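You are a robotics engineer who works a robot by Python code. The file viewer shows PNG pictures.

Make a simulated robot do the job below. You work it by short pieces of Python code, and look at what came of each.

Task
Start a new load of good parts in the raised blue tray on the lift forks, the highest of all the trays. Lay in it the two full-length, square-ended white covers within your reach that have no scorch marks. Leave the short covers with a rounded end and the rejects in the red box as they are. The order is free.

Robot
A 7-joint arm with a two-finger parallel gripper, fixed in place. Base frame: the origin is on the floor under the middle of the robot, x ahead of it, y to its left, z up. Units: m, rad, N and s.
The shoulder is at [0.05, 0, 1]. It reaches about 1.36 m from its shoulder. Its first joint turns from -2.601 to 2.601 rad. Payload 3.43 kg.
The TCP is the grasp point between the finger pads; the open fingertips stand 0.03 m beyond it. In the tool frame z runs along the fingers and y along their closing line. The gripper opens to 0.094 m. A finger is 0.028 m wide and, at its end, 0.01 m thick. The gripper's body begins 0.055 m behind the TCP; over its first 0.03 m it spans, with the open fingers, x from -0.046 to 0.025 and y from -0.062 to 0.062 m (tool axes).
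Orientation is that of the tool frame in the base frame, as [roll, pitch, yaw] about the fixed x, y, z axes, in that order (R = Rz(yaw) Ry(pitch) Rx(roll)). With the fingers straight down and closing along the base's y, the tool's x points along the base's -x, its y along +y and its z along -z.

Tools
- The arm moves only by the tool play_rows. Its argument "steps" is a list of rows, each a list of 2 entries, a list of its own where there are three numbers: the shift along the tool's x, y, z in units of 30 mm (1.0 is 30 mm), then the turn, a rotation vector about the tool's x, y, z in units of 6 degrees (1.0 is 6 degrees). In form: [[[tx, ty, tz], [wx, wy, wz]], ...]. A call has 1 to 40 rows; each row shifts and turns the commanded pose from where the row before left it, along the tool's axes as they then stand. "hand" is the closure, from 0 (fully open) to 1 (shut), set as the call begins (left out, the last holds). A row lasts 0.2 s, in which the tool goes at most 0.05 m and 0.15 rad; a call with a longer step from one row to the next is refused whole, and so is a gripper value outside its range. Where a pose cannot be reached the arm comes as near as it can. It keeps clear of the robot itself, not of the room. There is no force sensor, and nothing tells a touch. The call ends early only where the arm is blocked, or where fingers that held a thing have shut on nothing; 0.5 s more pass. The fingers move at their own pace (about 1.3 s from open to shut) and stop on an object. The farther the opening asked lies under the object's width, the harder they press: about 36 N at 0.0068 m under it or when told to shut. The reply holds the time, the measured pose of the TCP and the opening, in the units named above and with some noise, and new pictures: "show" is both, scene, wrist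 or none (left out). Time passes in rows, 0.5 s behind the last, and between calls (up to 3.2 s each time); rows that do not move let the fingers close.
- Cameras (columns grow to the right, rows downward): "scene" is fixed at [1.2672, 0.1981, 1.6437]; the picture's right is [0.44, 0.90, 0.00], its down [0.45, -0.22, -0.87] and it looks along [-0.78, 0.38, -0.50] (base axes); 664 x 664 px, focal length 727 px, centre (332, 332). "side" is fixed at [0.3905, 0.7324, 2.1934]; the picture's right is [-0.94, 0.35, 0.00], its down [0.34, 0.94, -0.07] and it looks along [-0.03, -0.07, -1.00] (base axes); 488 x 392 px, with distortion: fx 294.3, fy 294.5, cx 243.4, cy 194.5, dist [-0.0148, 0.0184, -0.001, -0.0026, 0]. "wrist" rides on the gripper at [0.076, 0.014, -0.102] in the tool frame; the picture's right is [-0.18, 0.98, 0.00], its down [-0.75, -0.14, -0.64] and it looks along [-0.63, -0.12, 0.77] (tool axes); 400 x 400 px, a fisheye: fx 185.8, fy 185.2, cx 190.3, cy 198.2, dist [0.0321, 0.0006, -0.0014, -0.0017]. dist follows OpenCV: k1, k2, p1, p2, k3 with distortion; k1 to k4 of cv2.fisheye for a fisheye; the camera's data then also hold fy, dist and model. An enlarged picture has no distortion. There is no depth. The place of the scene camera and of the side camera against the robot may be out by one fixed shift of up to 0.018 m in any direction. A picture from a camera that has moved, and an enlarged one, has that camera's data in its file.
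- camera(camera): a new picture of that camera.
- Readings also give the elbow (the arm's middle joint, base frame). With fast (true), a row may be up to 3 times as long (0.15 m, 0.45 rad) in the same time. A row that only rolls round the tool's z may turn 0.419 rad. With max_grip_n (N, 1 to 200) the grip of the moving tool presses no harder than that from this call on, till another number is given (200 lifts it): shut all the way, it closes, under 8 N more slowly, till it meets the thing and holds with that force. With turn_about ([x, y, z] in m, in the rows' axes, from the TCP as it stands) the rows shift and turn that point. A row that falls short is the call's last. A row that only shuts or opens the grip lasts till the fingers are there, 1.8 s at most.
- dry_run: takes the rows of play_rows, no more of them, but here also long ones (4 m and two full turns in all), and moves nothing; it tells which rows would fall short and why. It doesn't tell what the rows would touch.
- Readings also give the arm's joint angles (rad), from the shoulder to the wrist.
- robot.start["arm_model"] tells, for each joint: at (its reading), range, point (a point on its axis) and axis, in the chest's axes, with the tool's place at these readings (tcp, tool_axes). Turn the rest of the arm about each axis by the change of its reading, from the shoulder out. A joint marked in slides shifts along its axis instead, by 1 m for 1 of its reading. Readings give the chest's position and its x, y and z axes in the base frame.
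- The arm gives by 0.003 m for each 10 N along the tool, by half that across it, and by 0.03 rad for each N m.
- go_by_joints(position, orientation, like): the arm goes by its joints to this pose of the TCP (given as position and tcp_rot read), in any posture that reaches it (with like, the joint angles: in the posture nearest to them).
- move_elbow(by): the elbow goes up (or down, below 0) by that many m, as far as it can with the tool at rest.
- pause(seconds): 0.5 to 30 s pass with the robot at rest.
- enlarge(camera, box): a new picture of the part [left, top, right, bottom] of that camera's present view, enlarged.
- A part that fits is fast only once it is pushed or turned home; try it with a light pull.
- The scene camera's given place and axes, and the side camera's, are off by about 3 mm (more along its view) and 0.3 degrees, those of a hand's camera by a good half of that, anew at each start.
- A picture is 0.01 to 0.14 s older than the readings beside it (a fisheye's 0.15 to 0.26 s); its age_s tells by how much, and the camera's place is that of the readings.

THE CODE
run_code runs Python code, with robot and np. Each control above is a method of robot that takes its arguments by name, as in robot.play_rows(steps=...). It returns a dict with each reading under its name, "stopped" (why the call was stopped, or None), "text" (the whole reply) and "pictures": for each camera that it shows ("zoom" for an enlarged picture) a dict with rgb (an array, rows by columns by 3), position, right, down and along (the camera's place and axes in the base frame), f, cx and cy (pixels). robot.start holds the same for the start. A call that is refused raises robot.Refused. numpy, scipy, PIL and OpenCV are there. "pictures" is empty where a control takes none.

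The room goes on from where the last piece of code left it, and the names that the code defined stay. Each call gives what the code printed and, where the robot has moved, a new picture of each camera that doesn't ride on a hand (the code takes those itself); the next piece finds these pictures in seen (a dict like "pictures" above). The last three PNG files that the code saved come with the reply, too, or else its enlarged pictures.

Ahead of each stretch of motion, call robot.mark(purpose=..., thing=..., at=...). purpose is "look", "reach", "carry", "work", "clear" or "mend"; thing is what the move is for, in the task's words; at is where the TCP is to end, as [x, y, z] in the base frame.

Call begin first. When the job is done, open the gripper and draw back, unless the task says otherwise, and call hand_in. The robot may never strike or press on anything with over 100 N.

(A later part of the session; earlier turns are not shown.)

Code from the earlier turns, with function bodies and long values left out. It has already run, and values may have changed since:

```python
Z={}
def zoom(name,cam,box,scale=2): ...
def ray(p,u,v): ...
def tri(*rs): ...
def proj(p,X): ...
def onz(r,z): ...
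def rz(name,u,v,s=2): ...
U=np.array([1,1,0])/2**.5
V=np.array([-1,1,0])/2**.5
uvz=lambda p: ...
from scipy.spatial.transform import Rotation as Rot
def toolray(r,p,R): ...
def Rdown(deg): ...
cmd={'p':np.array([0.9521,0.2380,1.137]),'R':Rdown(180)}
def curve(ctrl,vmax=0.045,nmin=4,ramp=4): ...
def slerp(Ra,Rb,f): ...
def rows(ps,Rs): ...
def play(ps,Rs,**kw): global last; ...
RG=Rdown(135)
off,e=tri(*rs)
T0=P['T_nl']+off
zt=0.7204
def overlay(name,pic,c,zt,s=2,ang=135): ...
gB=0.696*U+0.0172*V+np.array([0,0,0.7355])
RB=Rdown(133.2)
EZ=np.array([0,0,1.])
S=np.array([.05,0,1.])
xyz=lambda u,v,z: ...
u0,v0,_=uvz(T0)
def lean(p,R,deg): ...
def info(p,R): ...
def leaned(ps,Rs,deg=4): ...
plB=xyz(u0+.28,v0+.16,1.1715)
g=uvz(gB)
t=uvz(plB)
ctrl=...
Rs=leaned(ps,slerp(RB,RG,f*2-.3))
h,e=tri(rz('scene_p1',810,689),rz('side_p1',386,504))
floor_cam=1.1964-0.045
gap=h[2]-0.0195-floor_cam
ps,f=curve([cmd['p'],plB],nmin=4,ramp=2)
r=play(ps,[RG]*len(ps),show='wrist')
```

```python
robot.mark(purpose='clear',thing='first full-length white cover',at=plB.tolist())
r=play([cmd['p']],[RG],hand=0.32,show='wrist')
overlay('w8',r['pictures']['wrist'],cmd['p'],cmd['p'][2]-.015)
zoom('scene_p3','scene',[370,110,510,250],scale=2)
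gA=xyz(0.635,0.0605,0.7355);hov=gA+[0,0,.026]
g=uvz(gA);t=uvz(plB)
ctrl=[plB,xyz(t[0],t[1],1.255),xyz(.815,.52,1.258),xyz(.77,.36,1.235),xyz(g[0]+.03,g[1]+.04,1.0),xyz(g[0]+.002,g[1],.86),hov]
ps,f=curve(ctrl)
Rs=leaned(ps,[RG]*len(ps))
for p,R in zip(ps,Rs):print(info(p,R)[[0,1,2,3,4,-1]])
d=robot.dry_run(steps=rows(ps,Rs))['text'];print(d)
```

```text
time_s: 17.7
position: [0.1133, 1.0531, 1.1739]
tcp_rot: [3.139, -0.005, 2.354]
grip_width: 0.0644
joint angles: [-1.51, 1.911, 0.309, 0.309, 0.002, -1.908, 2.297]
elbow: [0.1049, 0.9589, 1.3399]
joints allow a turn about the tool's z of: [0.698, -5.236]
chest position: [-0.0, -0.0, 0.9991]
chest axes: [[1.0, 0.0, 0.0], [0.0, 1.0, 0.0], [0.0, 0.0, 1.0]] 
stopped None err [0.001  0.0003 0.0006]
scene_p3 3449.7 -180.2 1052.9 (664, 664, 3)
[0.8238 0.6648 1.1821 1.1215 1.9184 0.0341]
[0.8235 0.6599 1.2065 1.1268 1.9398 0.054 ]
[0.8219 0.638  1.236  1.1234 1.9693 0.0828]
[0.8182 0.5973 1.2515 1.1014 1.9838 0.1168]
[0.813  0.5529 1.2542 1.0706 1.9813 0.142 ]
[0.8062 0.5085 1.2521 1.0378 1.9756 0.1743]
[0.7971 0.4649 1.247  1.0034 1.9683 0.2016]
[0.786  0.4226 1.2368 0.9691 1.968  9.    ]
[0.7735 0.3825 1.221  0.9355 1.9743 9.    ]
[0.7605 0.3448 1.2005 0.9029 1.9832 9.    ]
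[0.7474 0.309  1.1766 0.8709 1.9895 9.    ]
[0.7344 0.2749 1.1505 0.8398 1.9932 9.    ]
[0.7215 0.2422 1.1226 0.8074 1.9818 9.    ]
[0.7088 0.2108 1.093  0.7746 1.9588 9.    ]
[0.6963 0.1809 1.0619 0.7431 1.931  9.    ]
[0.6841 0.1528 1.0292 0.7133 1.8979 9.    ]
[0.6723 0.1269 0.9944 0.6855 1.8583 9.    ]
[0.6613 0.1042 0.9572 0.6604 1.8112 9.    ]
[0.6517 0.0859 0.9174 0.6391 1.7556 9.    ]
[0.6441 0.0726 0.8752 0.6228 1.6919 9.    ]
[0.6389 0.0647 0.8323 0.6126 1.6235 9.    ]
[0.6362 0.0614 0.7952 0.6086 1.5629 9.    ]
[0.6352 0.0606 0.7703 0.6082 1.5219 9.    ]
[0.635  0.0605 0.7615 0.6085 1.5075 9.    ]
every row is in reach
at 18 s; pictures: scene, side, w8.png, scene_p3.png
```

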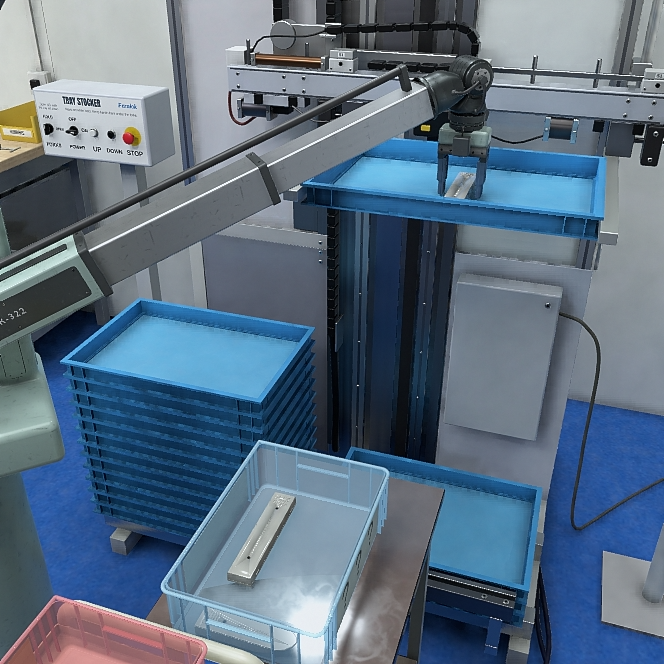

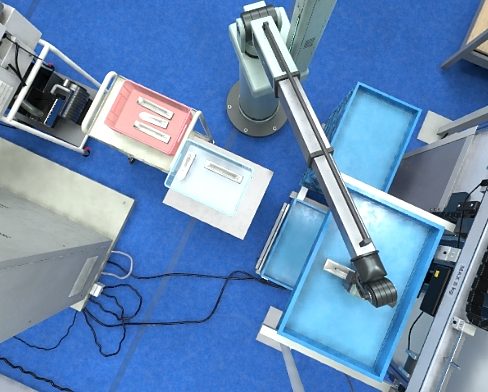

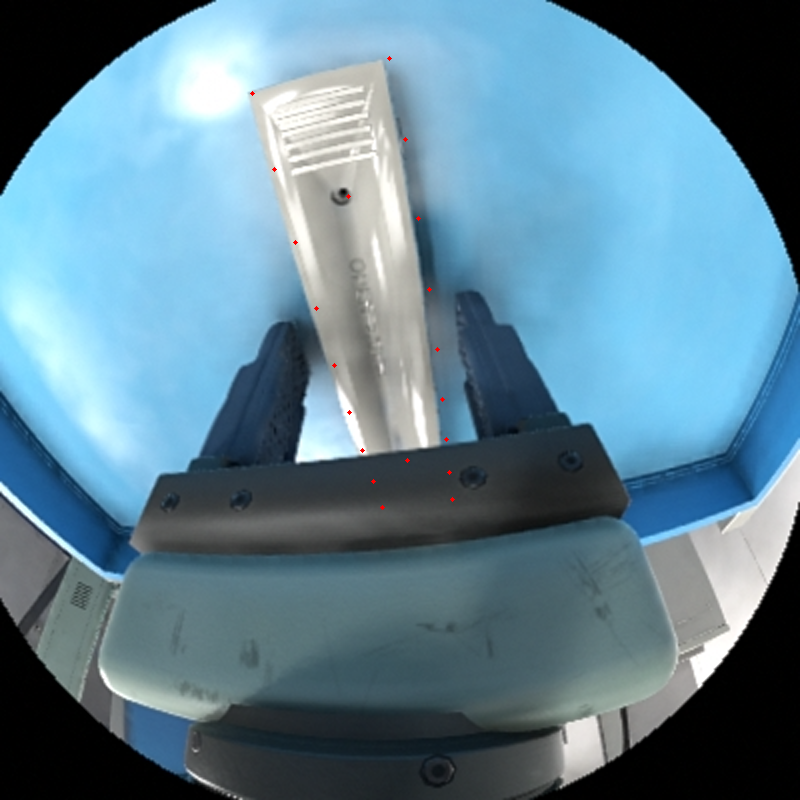

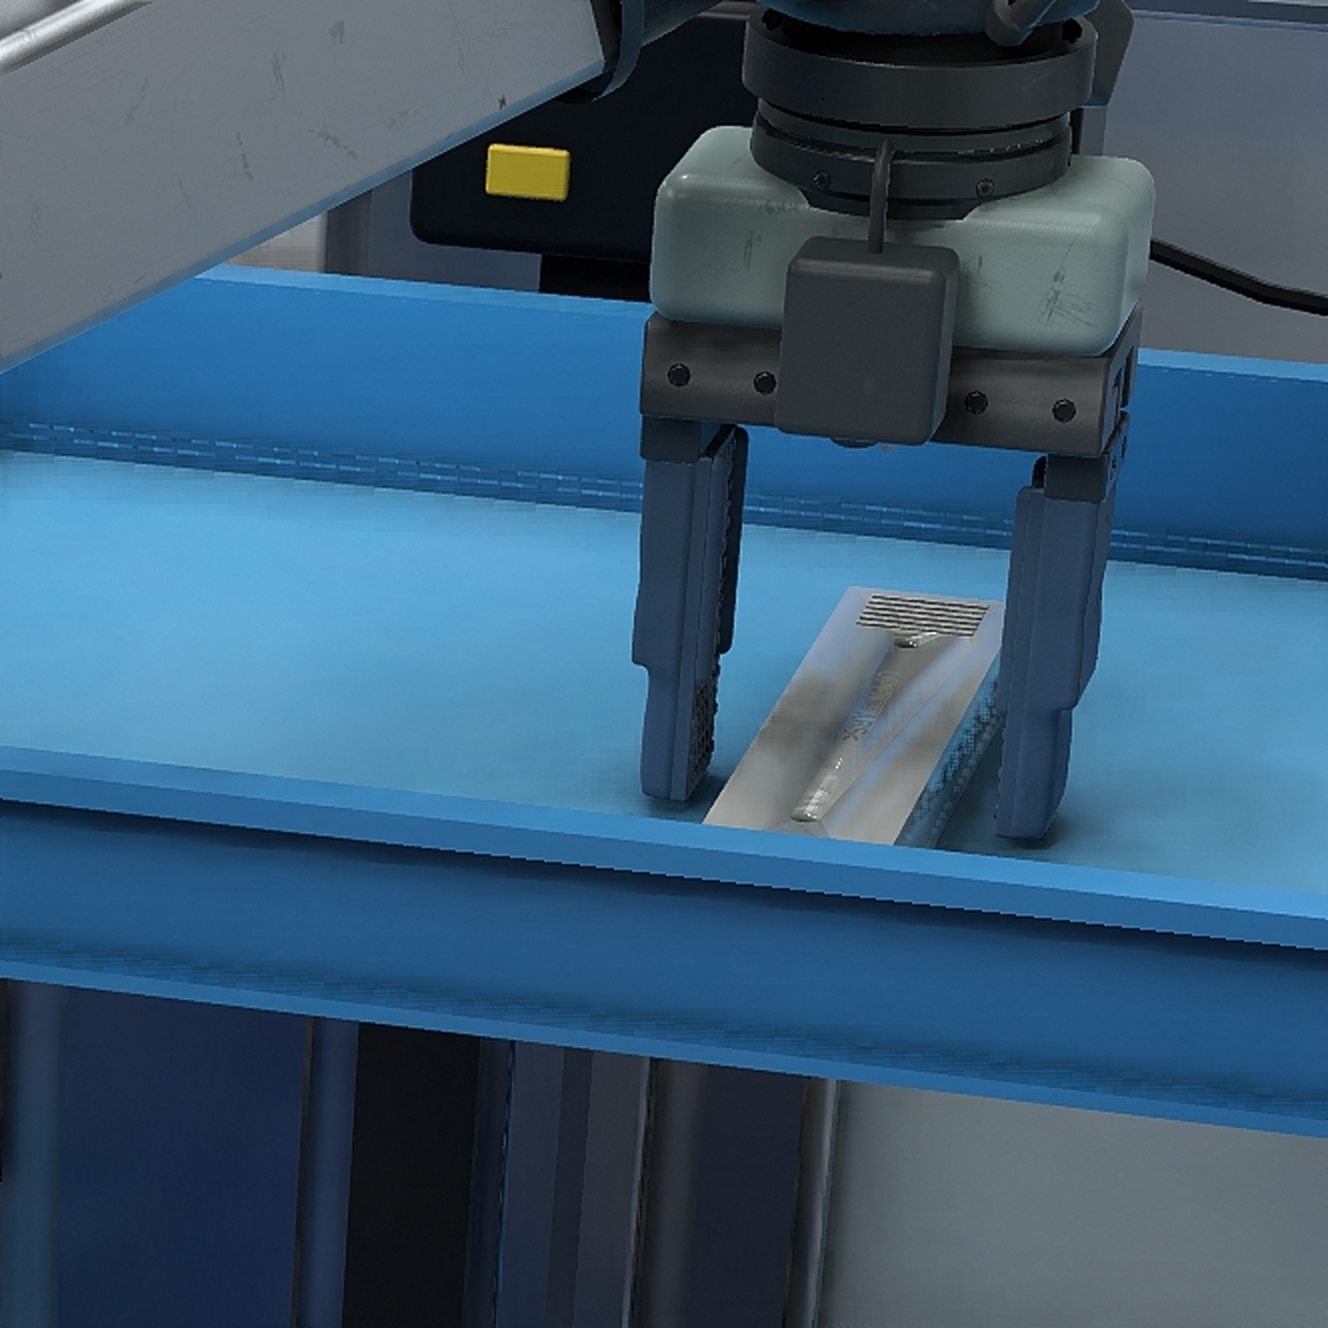

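```python
robot.mark(purpose='reach',thing='second full-length white cover',at=gA.tolist())
r=play(ps,Rs,show='wrist')
Z['w9']=r['pictures']['wrist']
overlay('w9',Z['w9'],gA,zt)
zoom('scene_g6','scene',[195,450,345,600],scale=1);
```

```text
time_s: 23.0
position: [0.4059, 0.493, 0.7603]
tcp_rot: [3.138, -0.006, 2.358]
grip_width: 0.0644
joint angles: [-0.942, 1.506, 0.054, 0.054, 0.003, -1.501, 1.726]
elbow: [0.3464, 0.4089, 0.969]
joints allow a turn about the tool's z of: [1.222, -4.712]
chest position: [-0.0, -0.0, 0.9991]
chest axes: [[1.0, 0.0, 0.0], [0.0, 1.0, 0.0], [0.0, 0.0, 1.0]] 
stopped None err [-0.0003  0.0012 -0.0012]
scene_g6 3219.7 606.5 -522.3 (664, 664, 3)
at 23 s; pictures: scene, side, w9.png, scene_g6.png
```

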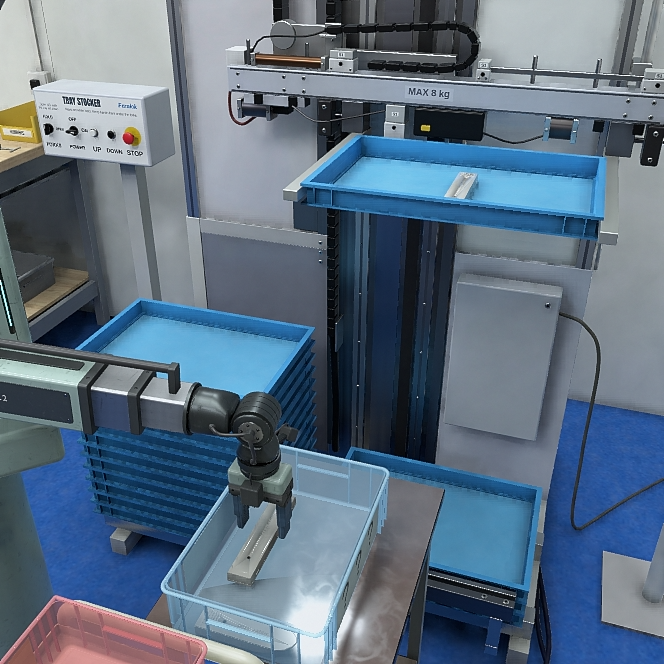

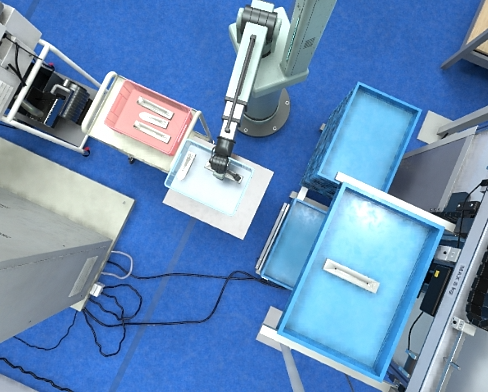

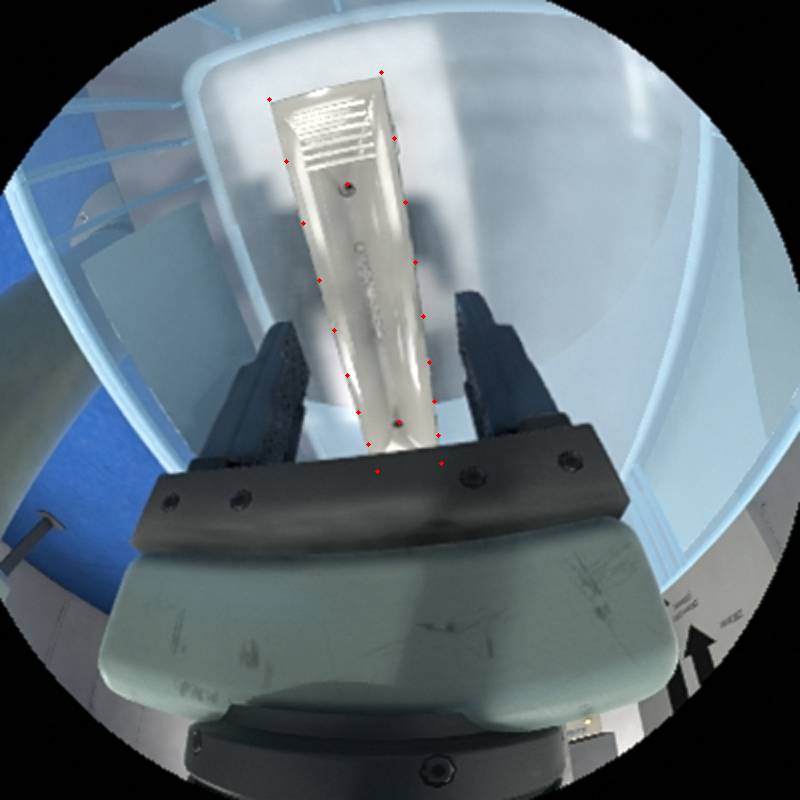

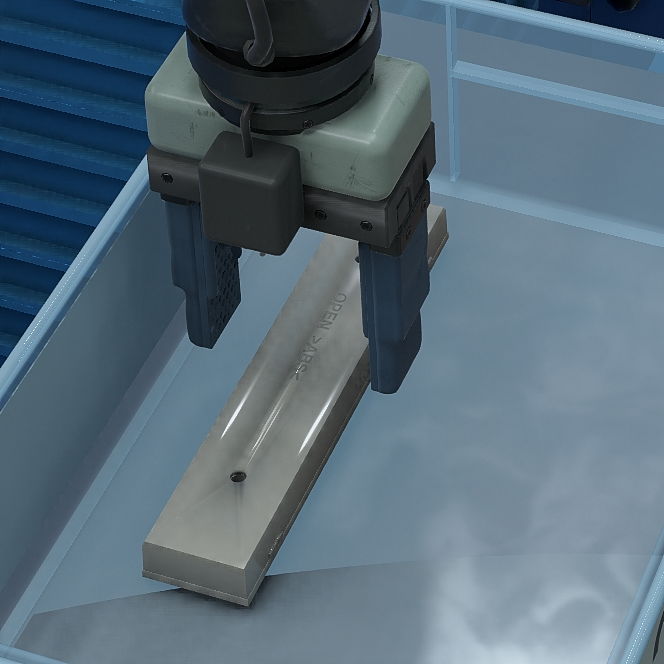

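```python
gA=gA+0.001*U-0.001*V
robot.mark(purpose='reach',thing='second full-length white cover',at=gA.tolist())
ps,f=curve([cmd['p'],gA],nmin=3,ramp=2)
r=play(ps,[RG]*len(ps))
if r['stopped'] is None and np.linalg.norm(np.array(r['position'])-gA)<0.004:
    r=play([gA],[RG],hand=1.0,max_grip_n=25,show='wrist')
    overlay('w10',r['pictures']['wrist'],gA,zt)
zoom('scene_g7','scene',[195,450,345,600],scale=1)
plA=xyz(u0+.195,v0+.16,1.1726)
g=uvz(gA);t=uvz(plA)
ctrl=[gA,xyz(g[0]+.003,g[1],.84),xyz(g[0]+.03,g[1]+.02,.99),xyz(.745,.24,1.25),xyz(.755,.45,1.26),xyz(t[0],t[1]-.005,1.26),plA+[0,0,.02]]
ps,f=curve(ctrl)
def leaned2(ps,Rs,deg):
    return [lean(p,R,deg*np.clip((p[2]-1.08)/.14,0,1)*np.clip((0.66-uvz(p)[1])/.25,0,1)) for p,R in zip(ps,Rs)]
Rs=leaned2(ps,[RG]*len(ps),6)
for p,R in zip(ps,Rs):print(info(p,R))
print(info(plA,RG))
print(robot.dry_run(steps=rows(ps,Rs))['text'])
```

```text
time_s: 24.0
position: [0.4069, 0.4927, 0.7345]
tcp_rot: [3.138, -0.006, 2.358]
grip_width: 0.0644
joint angles: [-0.941, 1.464, 0.056, 0.056, 0.005, -1.461, 1.724]
elbow: [0.3493, 0.4078, 0.9481]
joints allow a turn about the tool's z of: [1.222, -4.712]
chest position: [-0.0, -0.0, 0.9991]
chest axes: [[1.0, 0.0, 0.0], [0.0, 1.0, 0.0], [0.0, 0.0, 1.0]] 
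stopped None err [-0.0007  0.0009 -0.001 ]
time_s: 26.0
position: [0.4069, 0.4926, 0.7345]
tcp_rot: [3.138, -0.006, 2.358]
grip_width: 0.0411
joint angles: [-0.941, 1.464, 0.056, 0.056, 0.003, -1.461, 1.724]
elbow: [0.3493, 0.4078, 0.9481]
joints allow a turn about the tool's z of: [1.222, -4.712]
chest position: [-0.0, -0.0, 0.9991]
chest axes: [[1.0, 0.0, 0.0], [0.0, 1.0, 0.0], [0.0, 0.0, 1.0]] 
stopped None err [-0.0007  0.0008 -0.001 ]
scene_g7 3219.7 606.5 -522.3 (664, 664, 3)
[ 0.6363  0.0595  0.7443  0.6109  1.4794  0.158   0.7098 -0.039   0.7098  9.    ]
[ 0.6374  0.0599  0.7692  0.6103  1.5203  0.1584  0.7347 -0.0386  0.7347  9.    ]
[ 0.6399  0.0614  0.8064  0.6123  1.5813  0.1599  0.7719 -0.0371  0.7719  9.    ]
[ 0.6445  0.0652  0.8501  0.6194  1.6518  0.1637  0.8156 -0.0333  0.8156  9.    ]
[ 0.651   0.0718  0.8941  0.6319  1.7202  0.1703  0.8596 -0.0267  0.8596  9.    ]
[ 0.659   0.0817  0.9371  0.6492  1.7836  0.1802  0.9026 -0.0168  0.9026  9.    ]
[ 0.6684  0.0949  0.9791  0.6706  1.8411  0.1934  0.9446 -0.0036  0.9446  9.    ]
[0.6784 0.1112 1.0197 0.6952 1.8923 0.2097 0.9852 0.0127 0.9852 9.    ]
[0.6889 0.1301 1.0591 0.7222 1.9377 0.2286 1.0246 0.0316 1.0246 9.    ]
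[0.6995 0.1517 1.0971 0.7489 1.9659 0.2503 1.0629 0.0533 1.0622 9.    ]
[0.7101 0.176  1.1333 0.7744 1.9756 0.2749 1.1    0.0779 1.0977 9.    ]
[0.7204 0.2035 1.1673 0.8014 1.981  0.3027 1.135  0.1058 1.1308 9.    ]
[0.7301 0.2349 1.1979 0.8291 1.9821 0.3345 1.1667 0.1376 1.1604 9.    ]
[0.7384 0.2712 1.223  0.8571 1.9807 0.371  1.1928 0.1742 1.1846 9.    ]
[0.7446 0.312  1.2406 0.8856 1.9854 0.412  1.2108 0.2152 1.2017 9.    ]
[0.7483 0.3555 1.2508 0.9109 1.9825 0.4556 1.2215 0.2589 1.2116 9.    ]
[0.7499 0.4001 1.2558 0.934  1.9746 0.5004 1.2269 0.3037 1.2162 9.    ]
[0.7498 0.445  1.2578 0.9588 1.9776 0.5451 1.2284 0.3484 1.2185 9.    ]
[0.7486 0.4899 1.2587 0.9846 1.9836 0.5898 1.2284 0.393  1.2201 0.1939]
[0.7466 0.5348 1.2582 1.0108 1.9886 0.6344 1.227  0.4375 1.2206 0.1614]
[0.7442 0.5795 1.2545 1.0366 1.9909 0.6788 1.2222 0.4818 1.2179 0.1287]
[0.7416 0.6221 1.244  1.0593 1.9874 0.721  1.2105 0.524  1.2084 0.0988]
[0.7396 0.6528 1.2234 1.0713 1.9741 0.7514 1.1891 0.5544 1.1887 0.0788]
[0.7389 0.6638 1.2013 1.0699 1.9552 0.7623 1.1668 0.5653 1.1668 0.0666]
[0.7388 0.665  1.1926 1.0675 1.9474 0.7635 1.1581 0.5665 1.1581 0.0569]
[0.7388 0.665  1.1726 1.0603 1.9299 0.7635 1.1381 0.5665 1.1381 0.0431]
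every row is in reach
at 26 s; pictures: scene, side, w10.png, scene_g7.png
```

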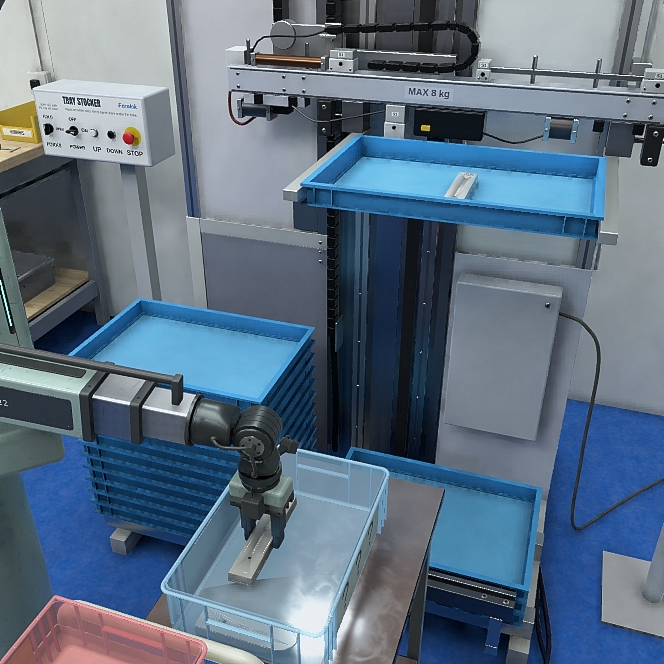

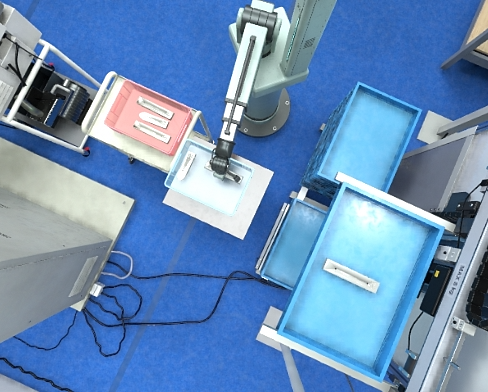

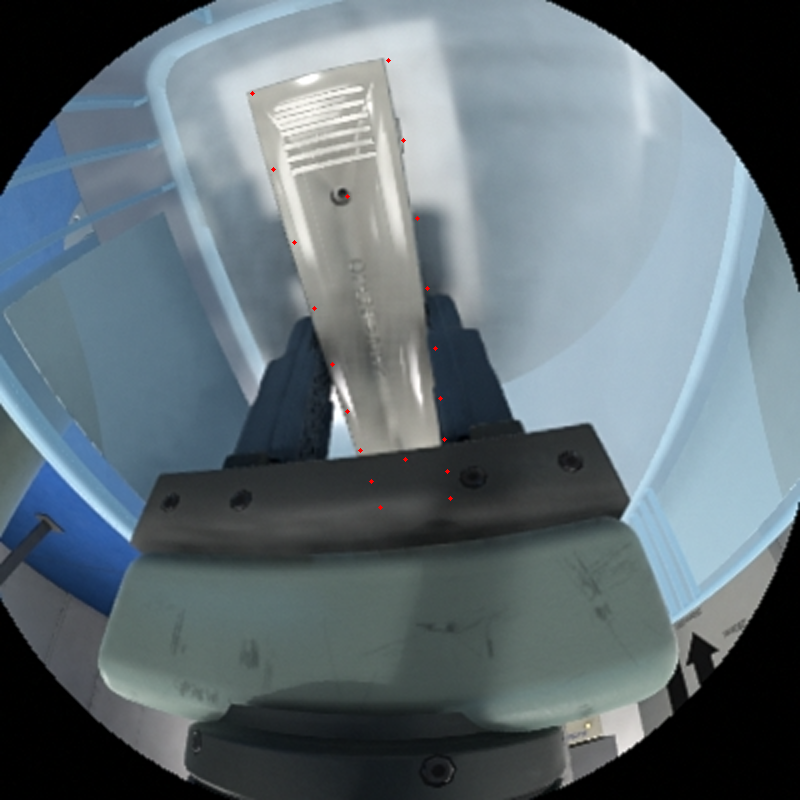

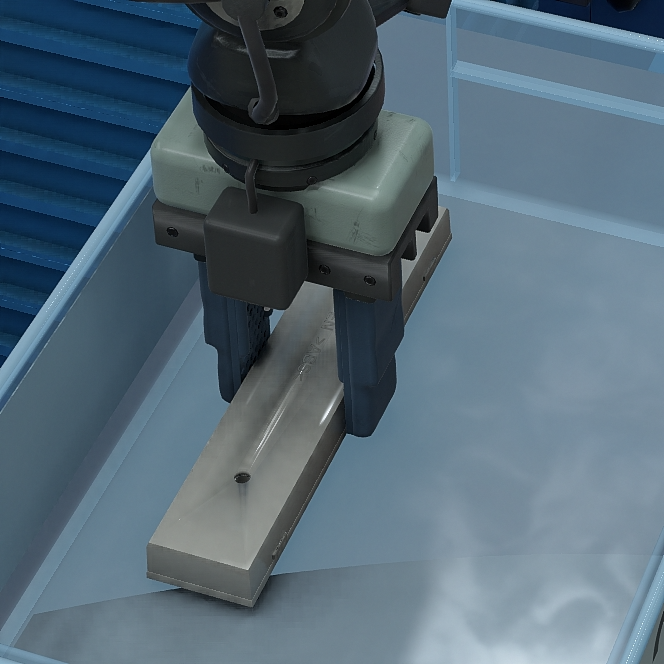

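```python
plA[2]=1.172
robot.mark(purpose='carry',thing='second full-length white cover',at=plA.tolist())
r=play(ps,Rs,show='wrist')
overlay('w11',r['pictures']['wrist'],cmd['p'],cmd['p'][2]-.015)
zoom('scene_p4','scene',[290,60,510,280],scale=1);
```

```text
time_s: 31.4
position: [0.0528, 0.9943, 1.1926]
tcp_rot: [3.139, 0.0, 2.359]
grip_width: 0.0411
joint angles: [-1.567, 1.948, 0.284, 0.284, 0.0, -1.946, 2.349]
elbow: [0.0531, 0.9047, 1.3572]
joints allow a turn about the tool's z of: [0.524, -2.443]
chest position: [-0.0, -0.0, 0.9991]
chest axes: [[1.0, 0.0001, 0.0], [-0.0001, 1.0, 0.0], [0.0, 0.0, 1.0]] 
stopped None err [0.0006 0.0016 0.    ]
scene_p4 2195.3 126.8 820.9 (664, 664, 3)
at 31 s; pictures: scene, side, w11.png, scene_p4.png
```

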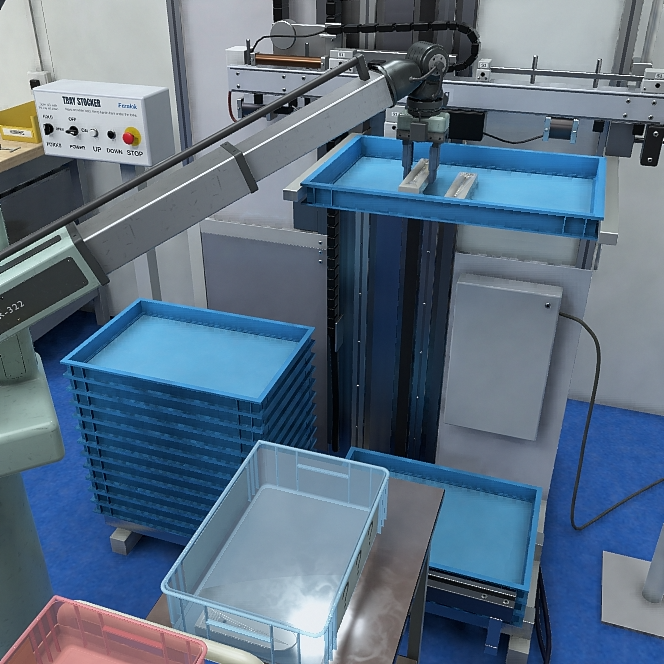

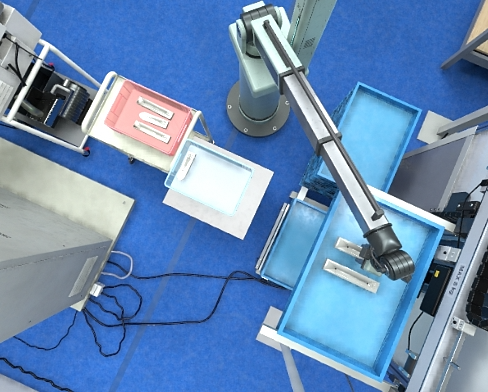

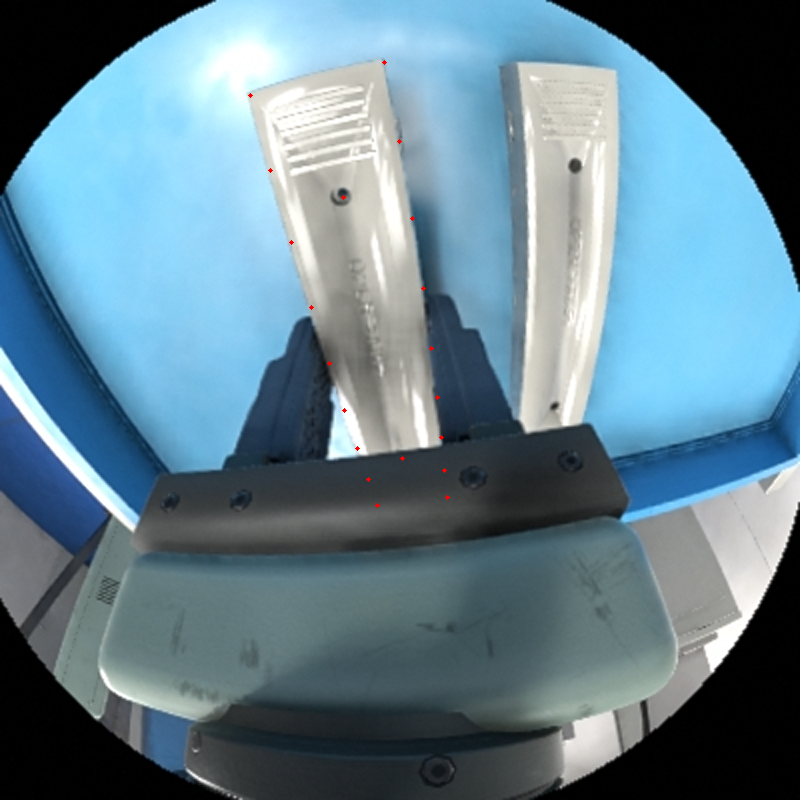

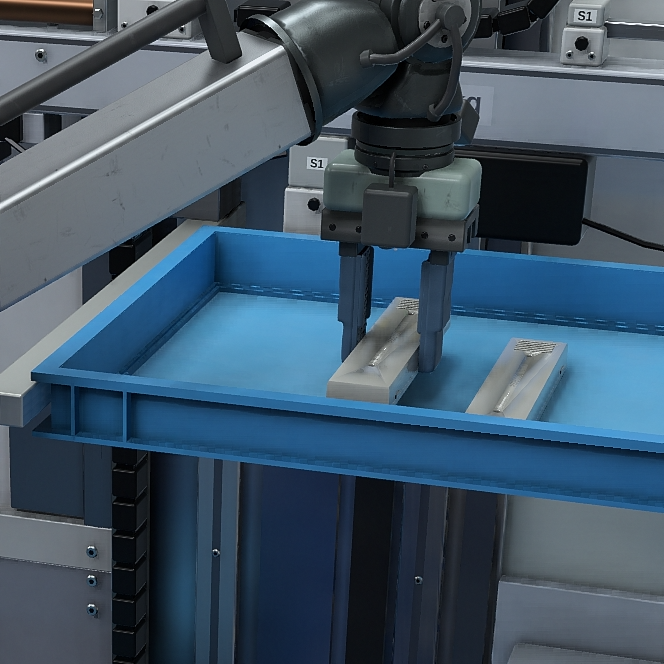

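```python
ps,f=curve([cmd['p'],plA],nmin=3,ramp=2)
r=play(ps,[RG]*len(ps))
assert r['stopped'] is None and np.linalg.norm(np.array(r['position'])-plA)<0.004
t=uvz(plA);end=xyz(.76,.39,1.255)
robot.mark(purpose='clear',thing='second full-length white cover',at=end.tolist())
r=play([plA],[RG],hand=0.32)
assert r['grip_width']>0.06
ps,f=curve([plA,xyz(t[0],t[1],1.255),xyz(.745,.58,1.258),end])
Rs=leaned2(ps,[RG]*len(ps),6)
d=robot.dry_run(steps=rows(ps,Rs))['text'];print(d)
assert 'every row is in reach' in d
r=play(ps,Rs,hand=0.0)
zoom('fin_tray','side',[260,165,470,392])
zoom('fin_bin','side',[95,70,285,240]);
```

```text
time_s: 32.5
position: [0.0523, 0.9936, 1.1719]
tcp_rot: [3.14, -0.004, 2.361]
grip_width: 0.0411
joint angles: [-1.567, 1.93, 0.279, 0.279, 0.002, -1.925, 2.349]
elbow: [0.0542, 0.9002, 1.3393]
joints allow a turn about the tool's z of: [0.524, -5.236]
chest position: [-0.0, -0.0001, 0.9991]
chest axes: [[1.0, 0.0, 0.0], [0.0, 1.0, 0.0001], [0.0, -0.0001, 1.0]] 
stopped None err [ 0.0001  0.0009 -0.0001]
time_s: 33.2
position: [0.0522, 0.9937, 1.1714]
tcp_rot: [3.14, -0.004, 2.361]
grip_width: 0.0644
joint angles: [-1.567, 1.929, 0.279, 0.279, 0.002, -1.925, 2.349]
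elbow: [0.0542, 0.9002, 1.3393]
joints allow a turn about the tool's z of: [0.524, -5.236]
chest position: [-0.0, -0.0, 0.9991]
chest axes: [[1.0, 0.0, 0.0], [0.0, 1.0, 0.0], [0.0, 0.0, 1.0]] 
stopped None err [ 0.      0.001  -0.0006]
every row is in reach
time_s: 35.7
position: [0.2627, 0.8127, 1.2561]
tcp_rot: [3.046, -0.054, 2.359]
grip_width: 0.0939
joint angles: [-1.316, 2.077, 0.218, 0.218, -0.002, -1.967, 2.1]
elbow: [0.2326, 0.7061, 1.4042]
joints allow a turn about the tool's z of: [0.873, -1.745]
chest position: [0.0001, -0.0, 0.9991]
chest axes: [[1.0, -0.0001, 0.0], [0.0001, 1.0, 0.0], [0.0, 0.0, 1.0]] 
stopped None err [ 0.0011 -0.0005  0.0011]
fin_tray 505.1 60.0 50.5 (392, 488, 3)
fin_bin 677.1 366.4 286.7 (392, 488, 3)
at 36 s; pictures: scene, side, fin_tray.png, fin_bin.png
```

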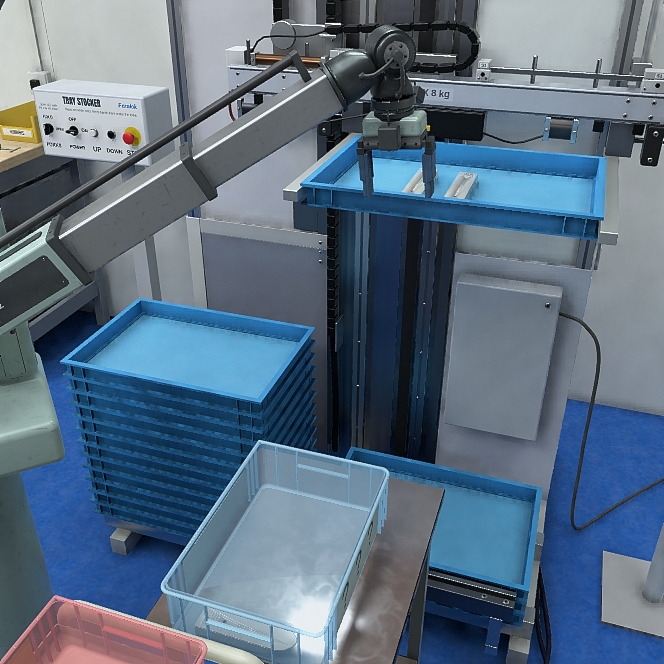

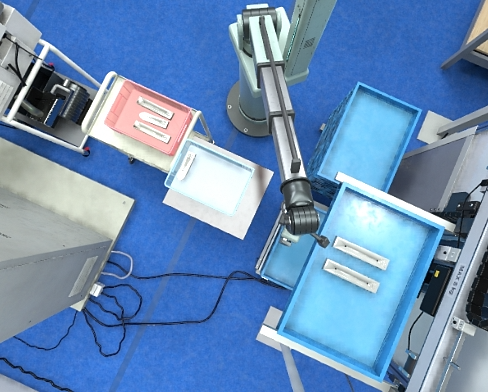

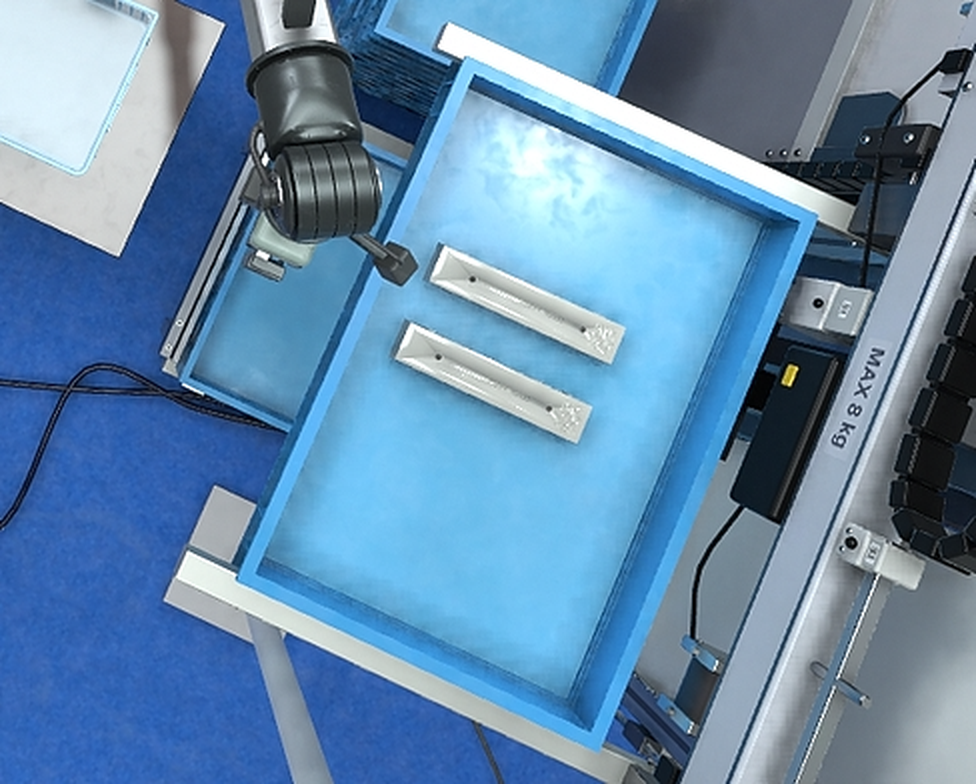

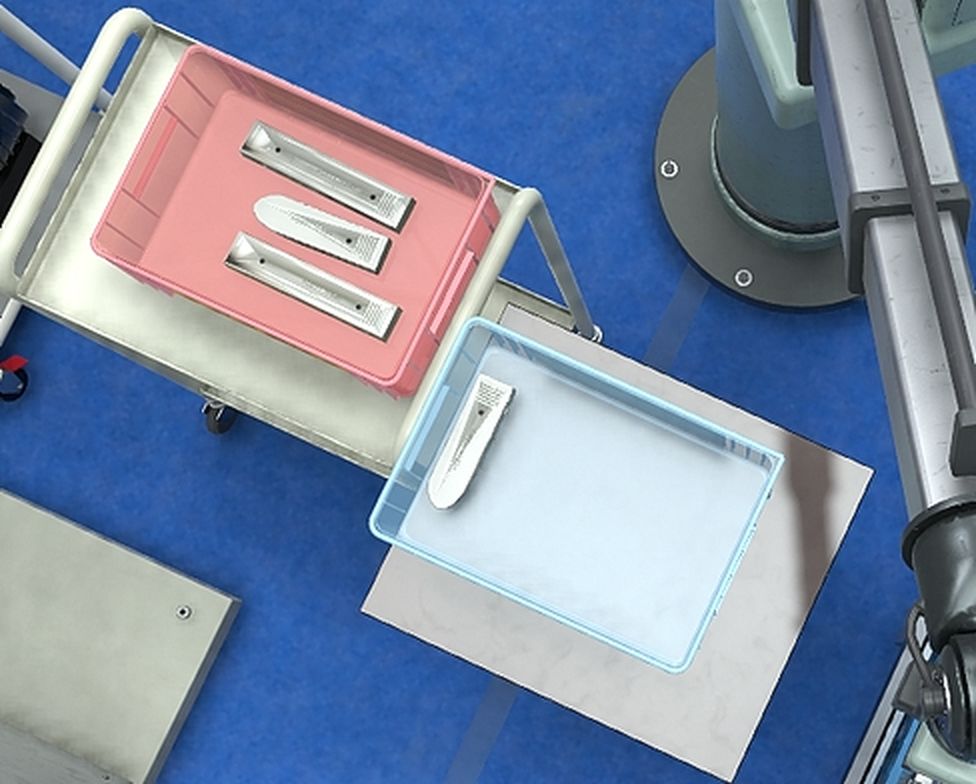

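Request:
hand_in()

```text
Handed in.
```

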